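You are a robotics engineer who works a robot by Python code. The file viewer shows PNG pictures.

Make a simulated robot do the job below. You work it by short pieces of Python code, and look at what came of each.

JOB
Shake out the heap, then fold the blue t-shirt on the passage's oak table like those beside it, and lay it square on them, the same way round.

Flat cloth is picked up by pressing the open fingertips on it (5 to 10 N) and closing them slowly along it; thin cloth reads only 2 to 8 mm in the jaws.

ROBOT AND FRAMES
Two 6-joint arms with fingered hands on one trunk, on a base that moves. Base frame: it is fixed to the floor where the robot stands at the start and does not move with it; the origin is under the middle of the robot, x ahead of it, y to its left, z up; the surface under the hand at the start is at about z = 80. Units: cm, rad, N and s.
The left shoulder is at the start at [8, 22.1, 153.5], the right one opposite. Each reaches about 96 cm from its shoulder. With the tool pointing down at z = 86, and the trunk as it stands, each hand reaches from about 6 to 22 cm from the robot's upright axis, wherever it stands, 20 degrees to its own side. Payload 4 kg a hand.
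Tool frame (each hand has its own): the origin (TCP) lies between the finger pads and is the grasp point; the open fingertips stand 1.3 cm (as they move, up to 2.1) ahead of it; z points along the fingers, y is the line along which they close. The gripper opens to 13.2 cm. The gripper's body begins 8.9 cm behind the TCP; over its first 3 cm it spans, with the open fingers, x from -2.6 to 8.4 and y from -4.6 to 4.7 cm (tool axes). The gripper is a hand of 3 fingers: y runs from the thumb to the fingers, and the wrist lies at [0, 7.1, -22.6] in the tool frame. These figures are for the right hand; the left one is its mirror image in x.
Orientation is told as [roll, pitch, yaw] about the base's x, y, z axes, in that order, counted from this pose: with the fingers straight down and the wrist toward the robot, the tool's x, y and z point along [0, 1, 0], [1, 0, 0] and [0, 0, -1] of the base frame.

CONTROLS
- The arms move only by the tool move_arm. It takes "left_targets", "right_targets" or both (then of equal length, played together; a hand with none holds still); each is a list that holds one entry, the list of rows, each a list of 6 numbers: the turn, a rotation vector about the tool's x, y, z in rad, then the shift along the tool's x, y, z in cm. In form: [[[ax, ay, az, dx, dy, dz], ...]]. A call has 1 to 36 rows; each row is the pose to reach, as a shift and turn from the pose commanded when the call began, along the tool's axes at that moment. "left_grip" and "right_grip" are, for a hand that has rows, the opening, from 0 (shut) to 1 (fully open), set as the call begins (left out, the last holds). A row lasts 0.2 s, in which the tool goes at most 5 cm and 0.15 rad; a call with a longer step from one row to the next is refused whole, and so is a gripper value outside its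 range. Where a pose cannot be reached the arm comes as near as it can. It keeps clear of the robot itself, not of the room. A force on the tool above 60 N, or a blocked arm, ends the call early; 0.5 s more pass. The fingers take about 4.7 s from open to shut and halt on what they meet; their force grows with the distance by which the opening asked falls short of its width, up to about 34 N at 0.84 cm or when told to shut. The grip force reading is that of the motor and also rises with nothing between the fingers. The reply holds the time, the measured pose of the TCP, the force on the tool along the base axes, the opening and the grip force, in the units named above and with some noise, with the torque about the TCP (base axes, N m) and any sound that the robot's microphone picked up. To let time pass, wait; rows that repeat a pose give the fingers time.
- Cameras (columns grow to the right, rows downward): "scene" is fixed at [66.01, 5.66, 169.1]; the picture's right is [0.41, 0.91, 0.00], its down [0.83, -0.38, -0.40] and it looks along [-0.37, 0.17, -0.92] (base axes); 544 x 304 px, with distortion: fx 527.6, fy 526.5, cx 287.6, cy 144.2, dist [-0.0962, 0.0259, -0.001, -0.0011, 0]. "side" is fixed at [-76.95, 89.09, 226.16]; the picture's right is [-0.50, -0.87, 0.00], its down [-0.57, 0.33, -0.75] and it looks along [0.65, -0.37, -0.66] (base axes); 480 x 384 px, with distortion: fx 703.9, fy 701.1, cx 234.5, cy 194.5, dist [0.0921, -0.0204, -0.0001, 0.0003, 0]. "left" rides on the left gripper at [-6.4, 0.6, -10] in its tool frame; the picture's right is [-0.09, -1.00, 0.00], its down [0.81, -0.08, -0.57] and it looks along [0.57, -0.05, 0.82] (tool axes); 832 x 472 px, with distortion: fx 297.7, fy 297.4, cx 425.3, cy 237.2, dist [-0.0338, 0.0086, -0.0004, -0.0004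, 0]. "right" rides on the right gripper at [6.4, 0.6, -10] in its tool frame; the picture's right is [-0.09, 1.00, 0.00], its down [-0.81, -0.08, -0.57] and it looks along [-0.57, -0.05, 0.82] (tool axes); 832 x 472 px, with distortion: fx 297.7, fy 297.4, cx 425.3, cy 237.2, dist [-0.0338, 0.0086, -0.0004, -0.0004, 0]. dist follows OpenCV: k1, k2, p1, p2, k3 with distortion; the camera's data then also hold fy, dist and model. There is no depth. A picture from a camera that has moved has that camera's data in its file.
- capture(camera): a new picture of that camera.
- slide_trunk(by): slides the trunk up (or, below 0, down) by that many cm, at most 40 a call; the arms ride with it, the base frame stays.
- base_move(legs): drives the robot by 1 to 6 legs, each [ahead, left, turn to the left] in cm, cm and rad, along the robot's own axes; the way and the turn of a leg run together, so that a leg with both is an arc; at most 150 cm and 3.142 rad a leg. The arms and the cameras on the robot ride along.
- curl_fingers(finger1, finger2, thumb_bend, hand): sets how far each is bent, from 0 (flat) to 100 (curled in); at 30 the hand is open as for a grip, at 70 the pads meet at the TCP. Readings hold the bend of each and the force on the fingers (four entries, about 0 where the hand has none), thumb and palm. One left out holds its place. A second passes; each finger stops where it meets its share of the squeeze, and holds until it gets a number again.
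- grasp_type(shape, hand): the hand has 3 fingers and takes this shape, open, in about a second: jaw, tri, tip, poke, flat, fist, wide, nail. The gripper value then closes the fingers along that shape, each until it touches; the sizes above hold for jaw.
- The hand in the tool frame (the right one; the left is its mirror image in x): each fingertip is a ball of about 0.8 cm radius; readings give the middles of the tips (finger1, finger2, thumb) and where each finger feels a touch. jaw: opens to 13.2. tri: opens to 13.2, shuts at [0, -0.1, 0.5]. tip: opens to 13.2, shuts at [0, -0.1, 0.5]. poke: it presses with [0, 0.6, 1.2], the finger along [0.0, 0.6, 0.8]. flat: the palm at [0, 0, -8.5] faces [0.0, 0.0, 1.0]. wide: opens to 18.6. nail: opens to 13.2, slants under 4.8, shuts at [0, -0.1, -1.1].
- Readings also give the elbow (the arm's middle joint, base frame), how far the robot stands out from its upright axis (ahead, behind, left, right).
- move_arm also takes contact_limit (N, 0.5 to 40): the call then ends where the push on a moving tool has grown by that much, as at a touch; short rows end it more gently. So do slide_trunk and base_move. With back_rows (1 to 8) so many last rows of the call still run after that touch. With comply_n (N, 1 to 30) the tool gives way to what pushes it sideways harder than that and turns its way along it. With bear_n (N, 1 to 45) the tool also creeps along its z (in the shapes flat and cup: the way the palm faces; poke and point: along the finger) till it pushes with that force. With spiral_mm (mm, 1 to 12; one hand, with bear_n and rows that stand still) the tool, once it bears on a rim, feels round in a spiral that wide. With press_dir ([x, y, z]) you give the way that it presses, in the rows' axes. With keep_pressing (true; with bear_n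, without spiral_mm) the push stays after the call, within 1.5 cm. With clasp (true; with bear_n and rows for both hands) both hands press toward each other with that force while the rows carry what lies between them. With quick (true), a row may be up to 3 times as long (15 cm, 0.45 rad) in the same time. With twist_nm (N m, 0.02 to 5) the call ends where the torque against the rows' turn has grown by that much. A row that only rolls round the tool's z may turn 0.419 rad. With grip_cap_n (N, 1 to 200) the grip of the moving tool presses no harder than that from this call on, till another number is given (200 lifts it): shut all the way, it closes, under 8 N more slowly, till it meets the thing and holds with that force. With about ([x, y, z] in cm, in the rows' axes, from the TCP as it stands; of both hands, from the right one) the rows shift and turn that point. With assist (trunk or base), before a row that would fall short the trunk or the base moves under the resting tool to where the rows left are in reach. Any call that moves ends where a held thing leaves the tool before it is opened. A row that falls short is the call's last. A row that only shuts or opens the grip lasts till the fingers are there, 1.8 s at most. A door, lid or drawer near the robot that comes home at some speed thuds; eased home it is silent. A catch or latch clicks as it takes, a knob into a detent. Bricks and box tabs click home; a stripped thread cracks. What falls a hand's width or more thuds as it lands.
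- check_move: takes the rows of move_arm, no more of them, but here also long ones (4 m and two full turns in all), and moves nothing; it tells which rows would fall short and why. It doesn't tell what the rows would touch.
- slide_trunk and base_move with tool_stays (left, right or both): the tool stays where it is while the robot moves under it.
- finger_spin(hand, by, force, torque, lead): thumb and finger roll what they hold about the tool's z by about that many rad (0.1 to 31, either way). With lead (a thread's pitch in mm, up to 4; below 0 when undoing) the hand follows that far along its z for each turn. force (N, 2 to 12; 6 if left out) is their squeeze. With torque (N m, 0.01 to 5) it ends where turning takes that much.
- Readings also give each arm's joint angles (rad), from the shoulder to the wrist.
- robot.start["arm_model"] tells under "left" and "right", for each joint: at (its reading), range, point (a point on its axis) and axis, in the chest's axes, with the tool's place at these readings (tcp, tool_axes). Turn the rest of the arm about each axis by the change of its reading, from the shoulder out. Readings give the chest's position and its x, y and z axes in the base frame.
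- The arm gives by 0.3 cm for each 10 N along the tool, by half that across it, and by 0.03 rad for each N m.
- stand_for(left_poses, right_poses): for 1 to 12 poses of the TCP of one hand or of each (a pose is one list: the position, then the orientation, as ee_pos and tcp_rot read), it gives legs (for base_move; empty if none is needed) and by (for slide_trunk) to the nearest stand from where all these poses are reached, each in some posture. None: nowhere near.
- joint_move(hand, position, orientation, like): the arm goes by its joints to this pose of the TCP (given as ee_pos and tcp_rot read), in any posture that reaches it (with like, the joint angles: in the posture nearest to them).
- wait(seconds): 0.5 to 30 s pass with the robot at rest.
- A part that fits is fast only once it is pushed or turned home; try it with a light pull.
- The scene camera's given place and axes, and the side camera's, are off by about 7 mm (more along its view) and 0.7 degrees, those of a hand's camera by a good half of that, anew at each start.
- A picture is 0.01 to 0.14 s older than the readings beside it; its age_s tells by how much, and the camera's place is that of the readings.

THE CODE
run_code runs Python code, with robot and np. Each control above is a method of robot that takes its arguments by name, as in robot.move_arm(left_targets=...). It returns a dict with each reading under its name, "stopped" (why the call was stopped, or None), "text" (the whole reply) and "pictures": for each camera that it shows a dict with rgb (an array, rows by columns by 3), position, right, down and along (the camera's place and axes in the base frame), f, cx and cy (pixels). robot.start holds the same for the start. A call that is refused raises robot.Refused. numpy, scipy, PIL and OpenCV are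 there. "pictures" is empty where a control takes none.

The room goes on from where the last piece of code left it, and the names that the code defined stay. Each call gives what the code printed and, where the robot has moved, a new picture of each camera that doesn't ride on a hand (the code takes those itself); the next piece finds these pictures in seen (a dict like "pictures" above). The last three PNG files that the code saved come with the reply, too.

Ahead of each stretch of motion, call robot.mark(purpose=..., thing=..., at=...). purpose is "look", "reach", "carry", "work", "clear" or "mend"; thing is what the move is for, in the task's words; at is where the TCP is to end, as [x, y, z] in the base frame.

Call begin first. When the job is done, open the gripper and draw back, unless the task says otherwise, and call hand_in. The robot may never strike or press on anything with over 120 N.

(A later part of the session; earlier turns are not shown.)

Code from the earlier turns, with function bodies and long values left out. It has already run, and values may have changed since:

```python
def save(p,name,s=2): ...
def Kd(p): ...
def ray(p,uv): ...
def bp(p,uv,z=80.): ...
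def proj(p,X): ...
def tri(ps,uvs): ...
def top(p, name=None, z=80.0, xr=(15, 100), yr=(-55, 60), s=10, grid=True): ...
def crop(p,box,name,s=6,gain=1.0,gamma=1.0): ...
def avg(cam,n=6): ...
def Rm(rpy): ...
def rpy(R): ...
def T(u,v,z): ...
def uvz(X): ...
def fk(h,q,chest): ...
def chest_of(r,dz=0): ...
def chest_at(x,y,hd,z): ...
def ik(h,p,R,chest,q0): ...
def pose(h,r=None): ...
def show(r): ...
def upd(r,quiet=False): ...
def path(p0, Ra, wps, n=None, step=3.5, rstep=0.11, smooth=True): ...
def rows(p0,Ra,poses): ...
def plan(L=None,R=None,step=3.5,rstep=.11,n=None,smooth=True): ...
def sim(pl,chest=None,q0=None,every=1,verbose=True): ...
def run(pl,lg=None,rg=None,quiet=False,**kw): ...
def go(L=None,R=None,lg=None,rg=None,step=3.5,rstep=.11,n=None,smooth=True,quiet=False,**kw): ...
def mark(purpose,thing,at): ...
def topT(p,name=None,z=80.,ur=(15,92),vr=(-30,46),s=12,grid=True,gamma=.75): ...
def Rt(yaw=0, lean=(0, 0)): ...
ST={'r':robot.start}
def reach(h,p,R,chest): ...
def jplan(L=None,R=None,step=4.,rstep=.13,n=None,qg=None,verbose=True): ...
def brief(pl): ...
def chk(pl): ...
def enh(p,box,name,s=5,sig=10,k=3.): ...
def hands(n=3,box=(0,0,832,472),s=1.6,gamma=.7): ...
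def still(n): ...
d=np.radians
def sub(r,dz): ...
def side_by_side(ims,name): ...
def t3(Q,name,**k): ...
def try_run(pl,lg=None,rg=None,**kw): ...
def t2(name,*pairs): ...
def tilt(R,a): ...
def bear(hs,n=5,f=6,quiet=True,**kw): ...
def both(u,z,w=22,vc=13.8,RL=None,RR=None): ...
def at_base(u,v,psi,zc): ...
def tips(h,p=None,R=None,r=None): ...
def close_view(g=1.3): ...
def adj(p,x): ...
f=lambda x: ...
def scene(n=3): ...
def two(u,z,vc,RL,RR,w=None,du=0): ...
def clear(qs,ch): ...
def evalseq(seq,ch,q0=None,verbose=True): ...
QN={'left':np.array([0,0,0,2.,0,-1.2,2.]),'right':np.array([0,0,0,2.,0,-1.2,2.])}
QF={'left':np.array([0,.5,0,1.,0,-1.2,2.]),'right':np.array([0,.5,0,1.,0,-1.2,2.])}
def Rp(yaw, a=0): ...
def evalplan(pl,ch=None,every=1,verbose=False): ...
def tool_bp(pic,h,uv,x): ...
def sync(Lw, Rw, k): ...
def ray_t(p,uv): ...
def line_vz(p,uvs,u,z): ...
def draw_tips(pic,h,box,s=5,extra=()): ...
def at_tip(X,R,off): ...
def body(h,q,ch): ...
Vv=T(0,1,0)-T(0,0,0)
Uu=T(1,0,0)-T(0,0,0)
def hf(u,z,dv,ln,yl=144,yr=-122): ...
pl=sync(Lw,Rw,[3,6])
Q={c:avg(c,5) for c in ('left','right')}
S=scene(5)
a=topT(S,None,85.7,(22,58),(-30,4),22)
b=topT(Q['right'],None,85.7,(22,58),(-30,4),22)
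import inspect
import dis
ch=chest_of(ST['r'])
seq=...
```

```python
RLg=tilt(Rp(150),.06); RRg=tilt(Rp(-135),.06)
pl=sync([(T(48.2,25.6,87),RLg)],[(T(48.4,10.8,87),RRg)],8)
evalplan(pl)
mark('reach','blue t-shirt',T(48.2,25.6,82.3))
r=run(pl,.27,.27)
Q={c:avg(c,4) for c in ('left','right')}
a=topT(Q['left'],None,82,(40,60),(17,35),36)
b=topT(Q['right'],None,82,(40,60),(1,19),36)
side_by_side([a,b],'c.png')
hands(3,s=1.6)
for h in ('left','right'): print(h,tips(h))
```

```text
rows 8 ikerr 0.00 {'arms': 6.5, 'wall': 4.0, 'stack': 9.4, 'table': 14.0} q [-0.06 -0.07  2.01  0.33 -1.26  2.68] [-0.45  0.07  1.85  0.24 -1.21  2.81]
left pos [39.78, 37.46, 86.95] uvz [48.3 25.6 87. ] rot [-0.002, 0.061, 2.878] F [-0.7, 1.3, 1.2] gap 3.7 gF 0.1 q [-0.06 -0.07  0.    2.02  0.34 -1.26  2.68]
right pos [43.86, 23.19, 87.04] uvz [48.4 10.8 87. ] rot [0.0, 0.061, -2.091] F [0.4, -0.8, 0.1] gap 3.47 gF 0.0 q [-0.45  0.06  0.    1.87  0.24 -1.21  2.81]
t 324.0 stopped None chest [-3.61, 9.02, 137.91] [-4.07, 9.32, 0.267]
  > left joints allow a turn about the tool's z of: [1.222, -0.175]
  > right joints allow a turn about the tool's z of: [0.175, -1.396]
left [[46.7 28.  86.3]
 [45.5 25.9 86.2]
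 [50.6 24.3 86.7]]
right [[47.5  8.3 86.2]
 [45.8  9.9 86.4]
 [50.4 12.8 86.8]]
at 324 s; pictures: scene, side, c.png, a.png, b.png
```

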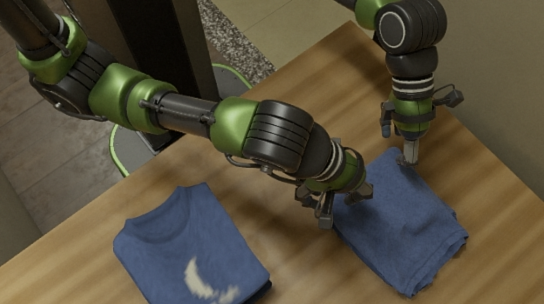

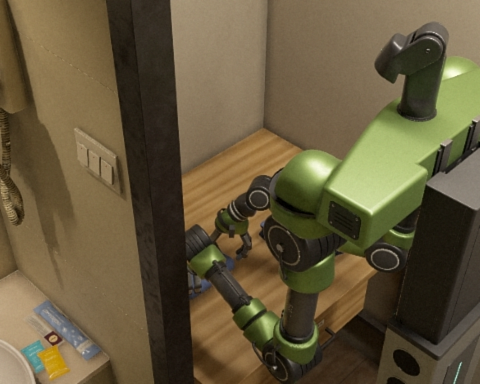

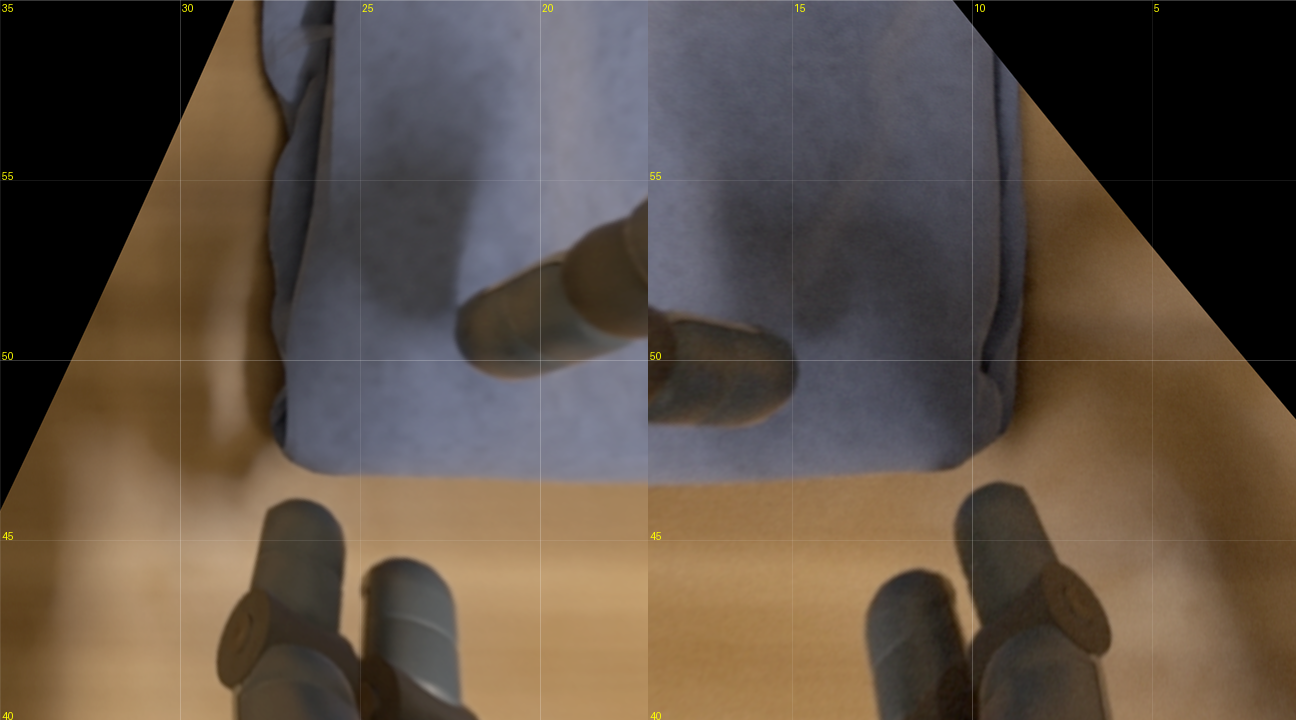

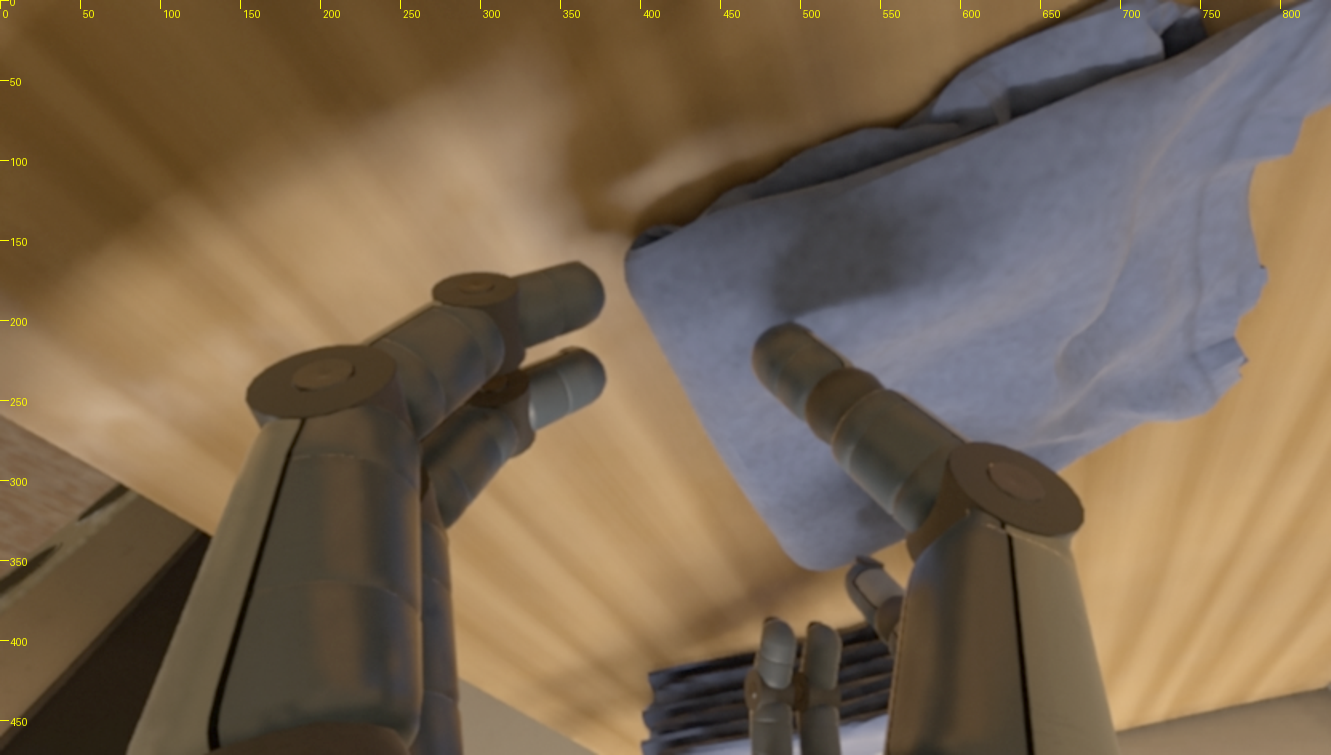

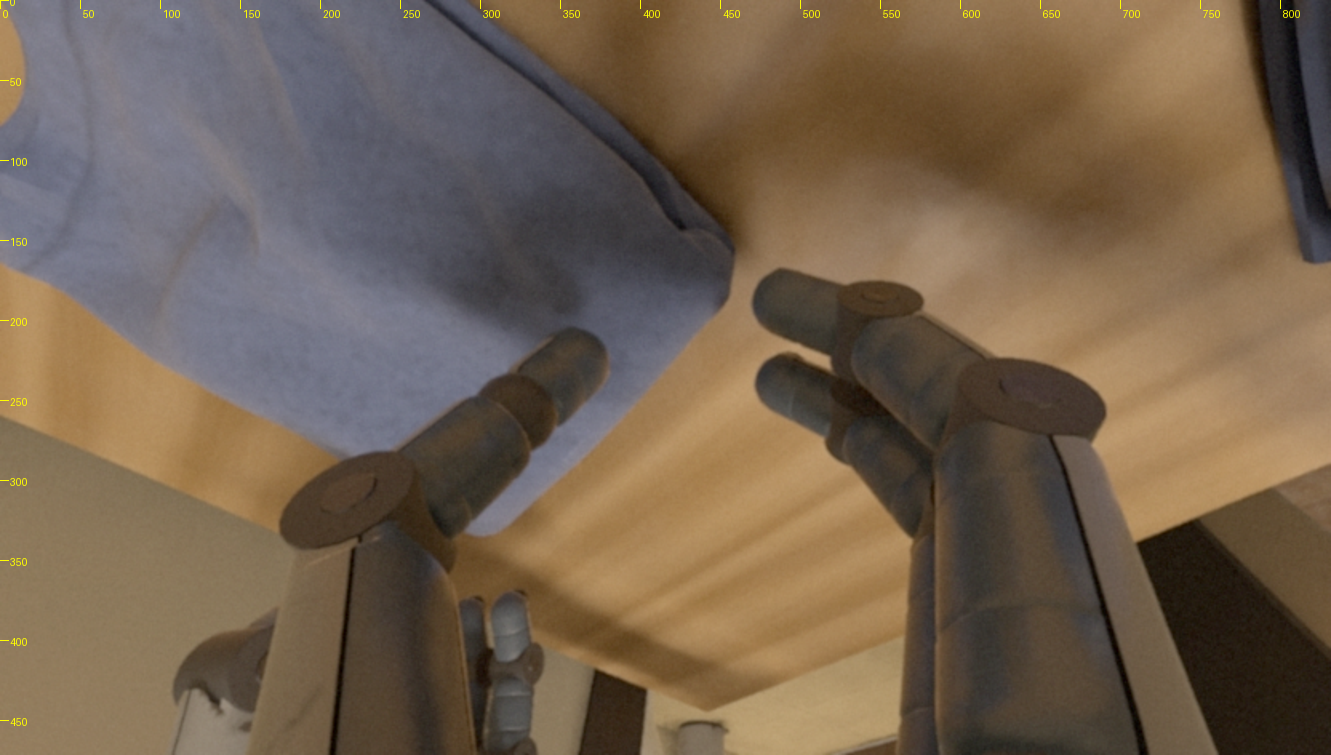

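```python
pl=sync([(T(48.1,25.2,82.6),RLg)],[(T(48.5,11.0,82.6),RRg)],5)
mark('reach','blue t-shirt',T(48.1,25.2,82))
r=run(pl,quiet=True)
r=bear(('left','right'),6,6,quiet=False)
for h in ('left','right'): print(h,tips(h).tolist(), r[h+'_finger forces'])
close_view()
```

```text
left pos [39.78, 36.94, 82.31] uvz [48.1 25.1 82.3] rot [0.002, 0.068, 2.885] F [-1.3, 0.3, 4.3] gap 3.61 gF 0.0 q [-0.07 -0.1   0.    1.9   0.35 -1.11  2.64]
right pos [43.87, 23.45, 82.25] uvz [48.5 11.  82.2] rot [0.0, 0.065, -2.084] F [-0.5, -0.5, 4.2] gap 3.56 gF 0.1 q [-0.45  0.05  0.    1.74  0.26 -1.07  2.76]
t 327.8 stopped None chest [-3.75, 8.96, 137.92] [-4.07, 9.32, 0.267]
  > left joints allow a turn about the tool's z of: [1.571, -0.175]
  > right joints allow a turn about the tool's z of: [0.175, -1.745]
left [[46.6, 27.4, 81.6], [45.4, 25.4, 81.6], [50.4, 23.7, 82.1]] [0.0, 0.0, 0.0, 0.1, 0.0, 0.0]
right [[47.6, 8.6, 81.4], [45.8, 10.1, 81.6], [50.4, 13.0, 82.0]] [0.0, 0.0, 0.1, 0.0, 0.0, 0.0]
at 328 s; pictures: scene, side, a.png
```

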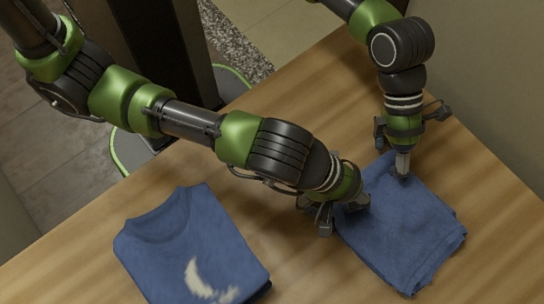

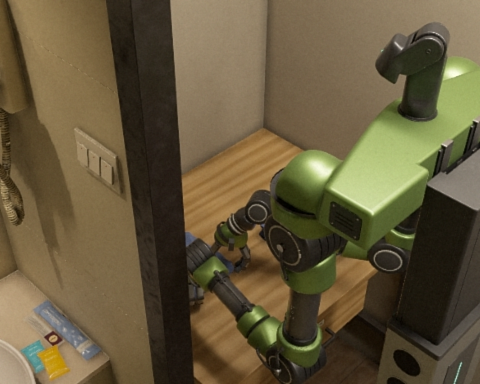

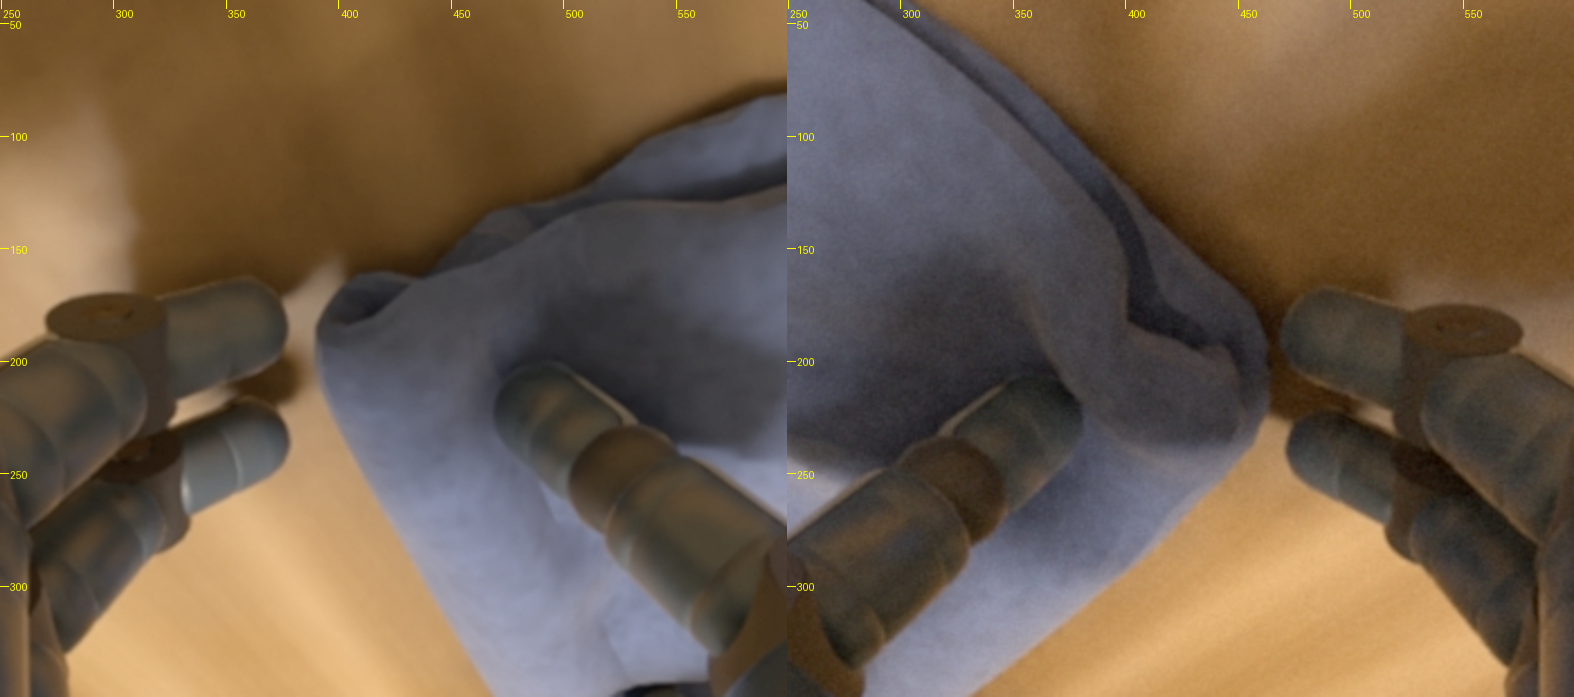

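```python
pL,RL=pose('left'); pR,RR=pose('right')
eL=np.cos(d(150))*Uu+np.sin(d(150))*Vv; eR=np.cos(d(-135))*Uu+np.sin(d(-135))*Vv
Lw=[(pL-eL*1.2,RL),(pL-eL*1.2,RL)]; Rw=[(pR-eR*1.1,RR),(pR-eR*1.1,RR)]
pl=sync(Lw,Rw,[5,4])
mark('reach','blue t-shirt',pL-eL*1.2)
r=run(pl,0,0,bear_n=6,grip_cap_n=12)
for h in ('left','right'): print(h,tips(h).tolist(), r[h+'_finger forces'])
close_view()
```

```text
left pos [40.94, 36.66, 82.29] uvz [49.2 24.6 82.3] rot [0.002, 0.068, 2.885] F [-1.9, 2.1, 5.8] gap 0.11 gF 12.4 q [-0.09 -0.07  0.    1.87  0.34 -1.11  2.66]
right pos [44.46, 24.4, 82.26] uvz [49.3 11.8 82.3] rot [0.0, 0.065, -2.086] F [-0.6, -0.9, 5.1] gap 0.11 gF 12.1 q [-0.46  0.08  0.    1.71  0.26 -1.06  2.77]
t 330.3 stopped None chest [-3.76, 8.95, 137.91] [-4.07, 9.32, 0.267]
  > left joints allow a turn about the tool's z of: [1.571, -0.175]
  > right joints allow a turn about the tool's z of: [0.175, -1.745]
left [[49.4, 25.8, 81.7], [48.0, 23.9, 81.6], [50.5, 23.8, 82.0]] [0.0, 0.1, 0.0, 0.0, 0.0, 0.0]
right [[49.9, 10.7, 81.6], [48.1, 12.3, 81.6], [50.4, 12.8, 82.0]] [0.0, 0.1, 0.0, 0.1, 0.0, 0.0]
at 330 s; pictures: scene, side, a.png
```

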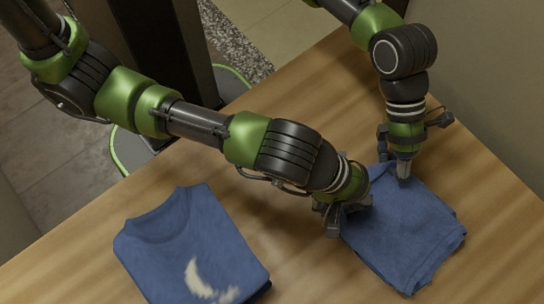

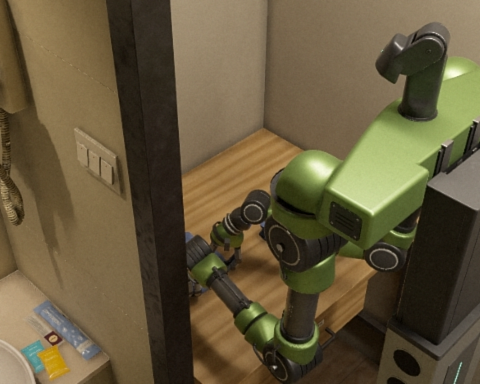

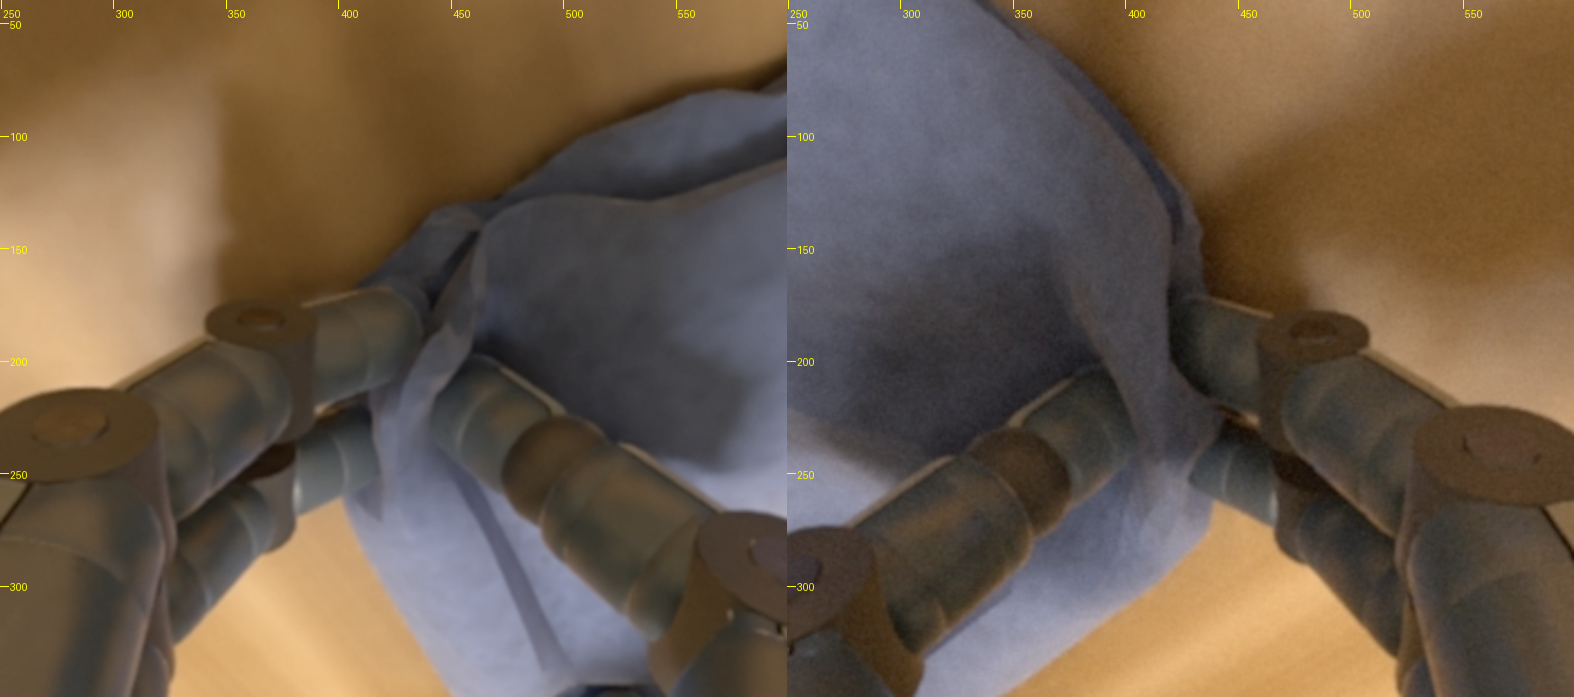

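```python
Lw=[(T(49.4,24.6,84.3),Rp(150)),(T(51.5,24.7,90.5),Rp(148))]
Rw=[(T(49.4,11.8,84.3),Rp(-135)),(T(51.5,11.7,90.5),Rp(-135))]
pl=sync(Lw,Rw,[3,5])
evalplan(pl)
mark('carry','blue t-shirt',T(51.5,24.7,90.5))
r=run(pl)
hands(3,s=1.6)
```

```text
rows 8 ikerr 0.00 {'arms': 3.6, 'wall': 5.2, 'stack': 8.0, 'table': 9.8} q [-0.08  0.09  1.94  0.3  -1.41  2.71] [-0.44  0.22  1.78  0.22 -1.34  2.83]
left pos [43.19, 37.43, 90.39] uvz [51.5 24.7 90.4] rot [0.0, -0.003, 2.859] F [-1.2, 1.0, 1.0] gap 0.06 gF 12.2 q [-0.09  0.08  0.    1.96  0.29 -1.41  2.73]
right pos [46.58, 24.91, 90.24] uvz [51.5 11.7 90.2] rot [-0.002, -0.007, -2.086] F [0.1, -0.6, -1.2] gap 0.06 gF 11.6 q [-0.45  0.21  0.    1.8   0.22 -1.35  2.83]
t 332.8 stopped None chest [-3.61, 9.02, 137.91] [-4.07, 9.32, 0.267]
  > left joints allow a turn about the tool's z of: [1.222, -0.175]
  > right joints allow a turn about the tool's z of: [0.175, -1.396]
at 333 s; pictures: scene, side, a.png, b.png
```

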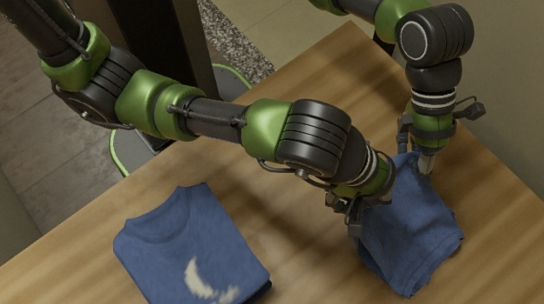

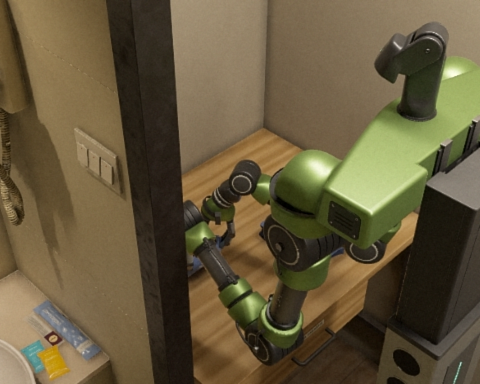

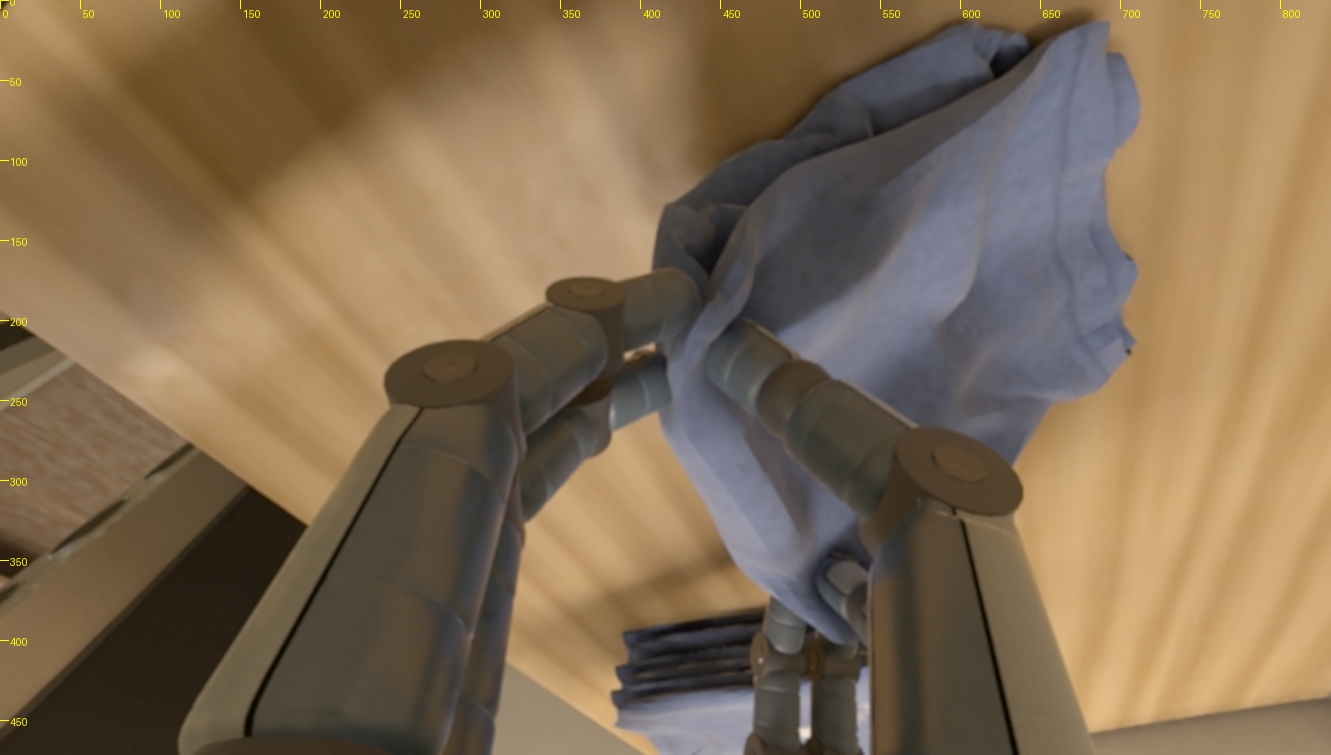

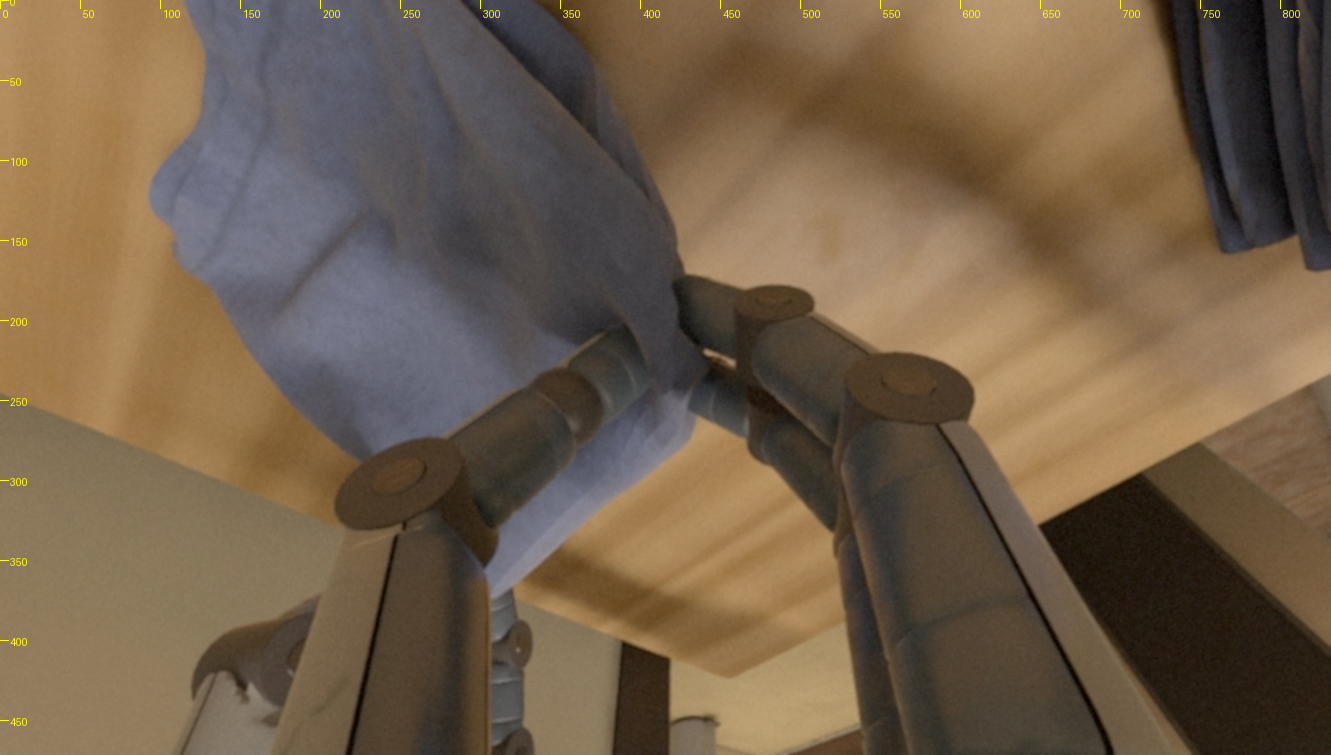

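```python
def both(u,vm,z,yl,yr,lean=0,rot=0,half=6.55):
    c,s=np.cos(rot),np.sin(rot)
    return ((T(u-s*half,vm+c*half,z),Rt(d(yl),(lean,0))),(T(u+s*half,vm-c*half,z),Rt(d(yr),(lean,0))))
W=[both(54,18.2,97,146,-135),both(54.5,17.5,103,145,-135),both(51,14.5,108,143,-135,.03),both(45,10.5,110,142,-135,.08)]
pl=sync([w[0] for w in W],[w[1] for w in W],[5,5,5,7])
evalplan(pl,verbose=False)
print(chk(pl))
```

```text
rows 22 ikerr 0.00 {'arms': 3.8, 'wall': 5.0, 'stack': 11.4, 'table': 14.6} q [-0.32  0.29  2.39  0.22 -1.93  2.93] [-0.34  0.3   2.36  0.27 -1.94  2.88]
every row is in reach
{'stopped': None, 'text': 'every row is in reach\nleft fingertips at the last pose, as now bent (base frame): [[39.1, 29.6, 109.5], [38.0, 27.5, 109.3], [40.3, 27.8, 109.7]]\nright fingertips at the last pose, as now bent (base frame): [[43.2, 14.8, 109.5], [41.0, 15.8, 109.3], [43.0, 16.9, 109.7]]', 'every row is in reach': '', 'left fingertips at the last pose, as now bent (base frame)': [[39.1, 29.6, 109.5], [38.0, 27.5, 109.3], [40.3, 27.8, 109.7]], 'right fingertips at the last pose, as now bent (base frame)': [[43.2, 14.8, 109.5], [41.0, 15.8, 109.3], [43.0, 16.9, 109.7]], 'pictures': {}}
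at 333 s; pictures: scene, side
```

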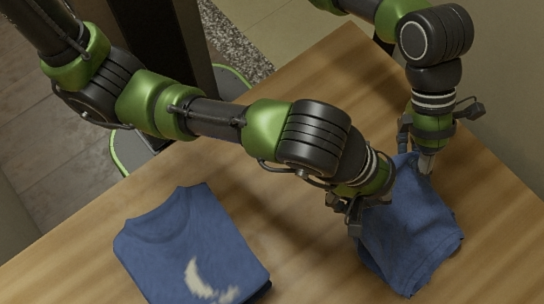

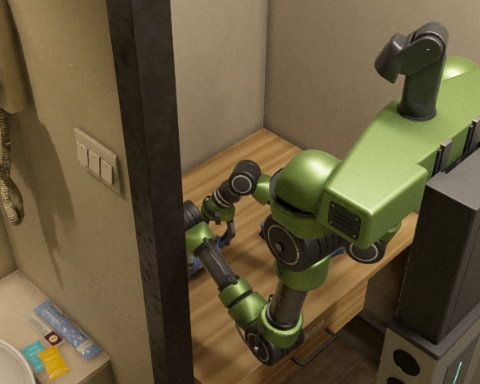

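```python
mark('carry','blue t-shirt',W[-1][0][0])
r=run(pl)
hands(3,s=1.6)
```

```text
left pos [38.94, 28.39, 110.02] uvz [ 45.1  17.1 110. ] rot [-0.044, 0.058, 2.745] F [-0.7, 1.4, 0.9] gap 0.06 gF 11.8 q [-0.32  0.29  0.    2.4   0.22 -1.95  2.94]
right pos [42.25, 15.65, 110.04] uvz [ 44.9   3.9 110. ] rot [0.056, 0.054, -2.093] F [-0.4, -0.7, -0.9] gap 0.06 gF 11.9 q [-0.35  0.3   0.    2.39  0.27 -1.95  2.89]
t 338.4 stopped None chest [-3.58, 8.98, 137.91] [-4.07, 9.32, 0.267]
  > left joints allow a turn about the tool's z of: [0.349, 0.0]
  > right joints allow a turn about the tool's z of: [0.175, -0.175]
at 339 s; pictures: scene, side, a.png, b.png
```

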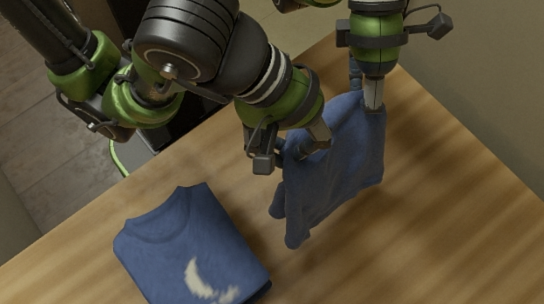

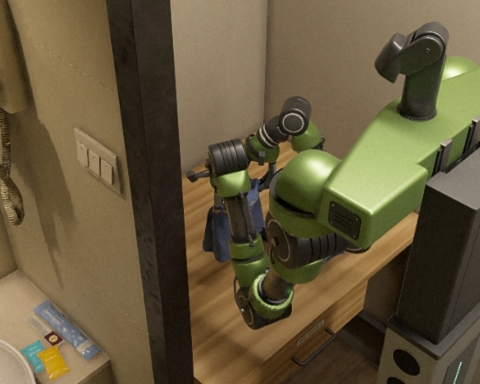

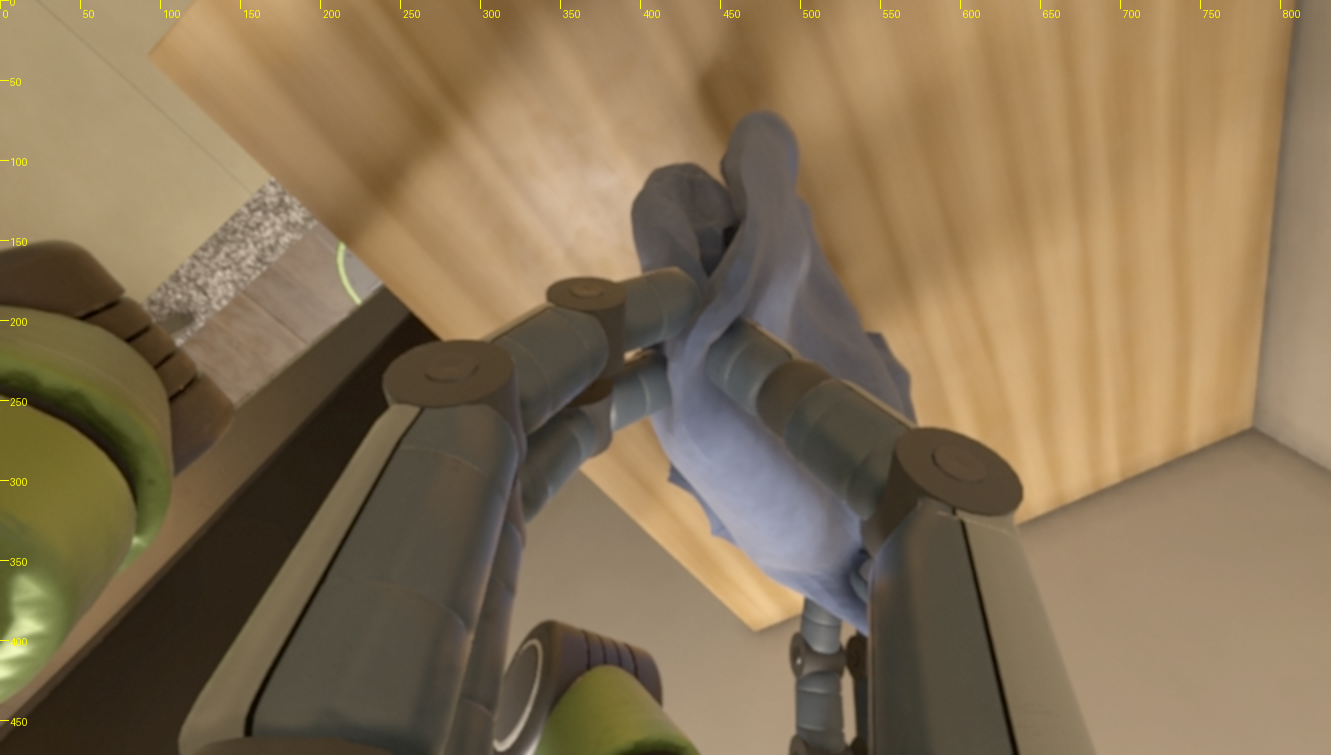

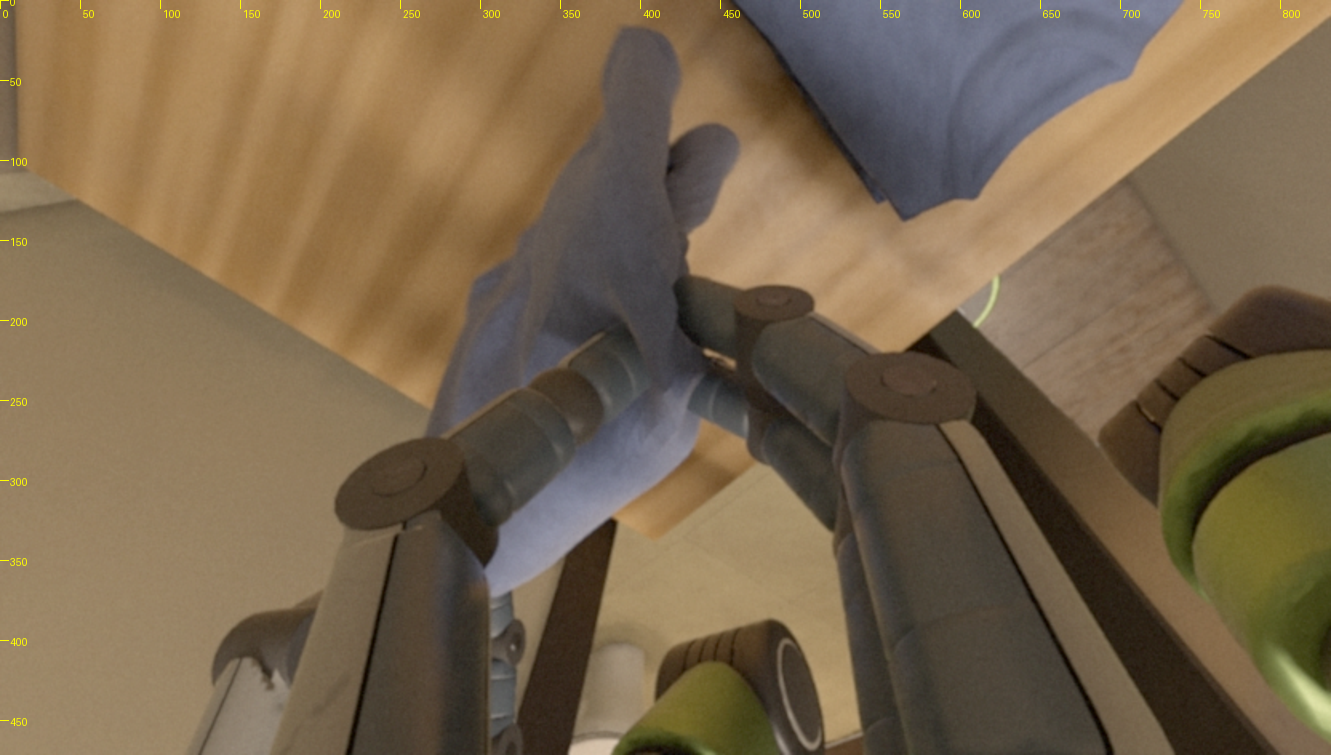

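```python
S=scene(5); D=avg('side',6)
Q={c:avg(c,4) for c in ('left','right')}
crop(S,(240,60,420,270),'a.png',5,1.0,.75)
crop(D,(180,150,300,290),'b.png',7,1.0,.7)
for z in (92,90,88,86):
    print(z,[np.round(proj(S,T(45,v,z)),0).tolist() for v in (1,19)],[np.round(proj(D,T(45,v,z)),0).tolist() for v in (1,19)])
```

```text
92 [[[271.0, 212.0]], [[359.0, 143.0]]] [[[258.0, 223.0]], [[211.0, 256.0]]]
90 [[[272.0, 215.0]], [[357.0, 148.0]]] [[[258.0, 228.0]], [[211.0, 261.0]]]
88 [[[272.0, 219.0]], [[356.0, 153.0]]] [[[258.0, 233.0]], [[211.0, 266.0]]]
86 [[[272.0, 222.0]], [[355.0, 158.0]]] [[[257.0, 238.0]], [[211.0, 271.0]]]
at 339 s; pictures: a.png, b.png
```

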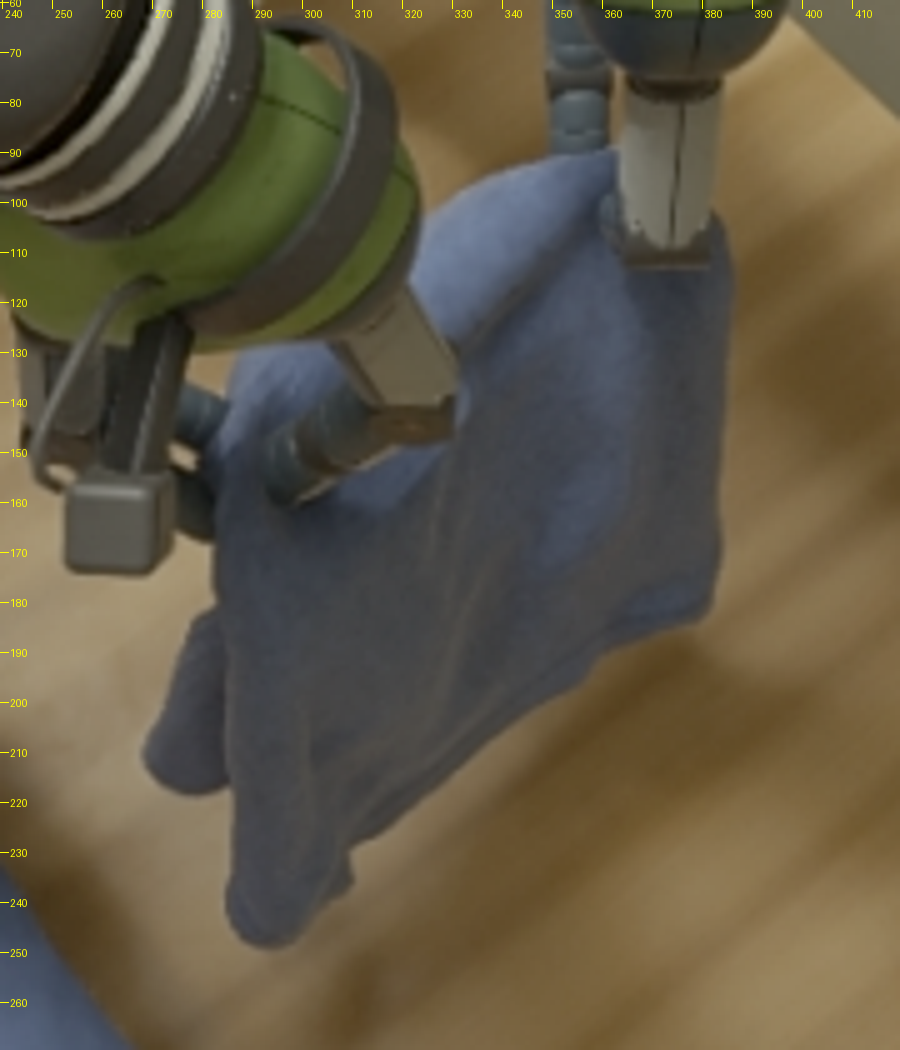

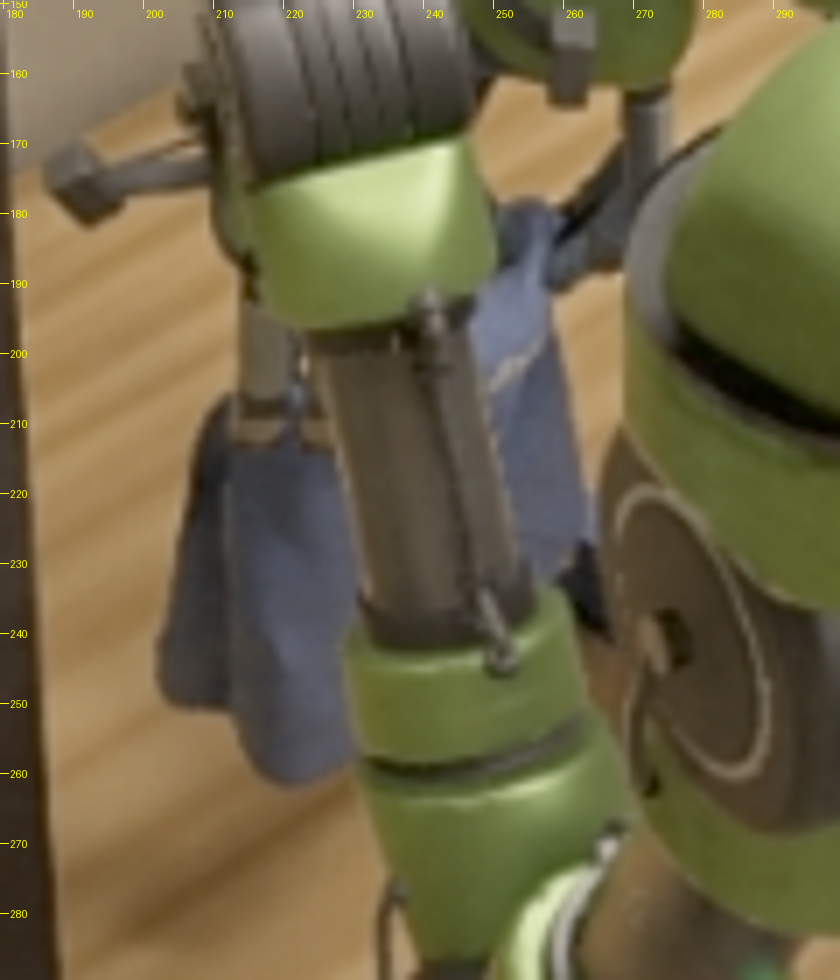

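```python
t2('hemR',(S,(293,245)),(Q['right'],(402,22)))
t2('shR',(S,(276,214)),(Q['right'],(449,86)))
t2('hemL',(S,(379,178)),(Q['left'],(478,74)),(D,(206,247)))
t2('shL',(Q['left'],(425,106)),(D,(219,258)))
```

```text
hemR [51.7 -0.4 95.6] [0.05, 0.05]
shR [46.6  0.6 95.7] [0.1, 0.1]
hemL [51.1 17.2 90.5] [0.79, 1.18, 1.6]
shL [46.2 16.3 88. ] [1.01, 1.01]
at 339 s; pictures: none, as the robot has not moved
```

```python
print(ST.keys())
for u in (-30,-40,-50):
    print(u,[np.round(proj(D,T(u,v,z))[0]).tolist() for v,z in ((-12,0),(-12,100),(-12,160),(20,0),(20,100),(20,160))])
crop(D,(0,0,480,384),'a.png',3,1.0,.6)
import os,glob
print(sorted(glob.glob('*.png'))[:80])
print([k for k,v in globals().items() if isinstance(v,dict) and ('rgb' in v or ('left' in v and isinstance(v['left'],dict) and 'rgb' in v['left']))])
```

```text
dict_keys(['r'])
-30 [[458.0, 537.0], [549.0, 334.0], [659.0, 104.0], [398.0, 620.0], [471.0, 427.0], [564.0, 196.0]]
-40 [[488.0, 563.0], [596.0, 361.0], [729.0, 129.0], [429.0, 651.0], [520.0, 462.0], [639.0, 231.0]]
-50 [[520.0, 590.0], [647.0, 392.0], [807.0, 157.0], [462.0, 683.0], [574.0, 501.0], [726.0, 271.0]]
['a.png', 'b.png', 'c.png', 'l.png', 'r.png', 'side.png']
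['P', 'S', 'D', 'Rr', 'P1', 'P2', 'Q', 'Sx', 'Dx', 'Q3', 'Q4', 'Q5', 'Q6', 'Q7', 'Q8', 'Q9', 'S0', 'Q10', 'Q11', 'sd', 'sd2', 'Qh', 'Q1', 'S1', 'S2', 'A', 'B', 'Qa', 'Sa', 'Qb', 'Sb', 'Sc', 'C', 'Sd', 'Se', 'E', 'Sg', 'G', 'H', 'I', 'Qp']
at 339 s; pictures: a.png
```

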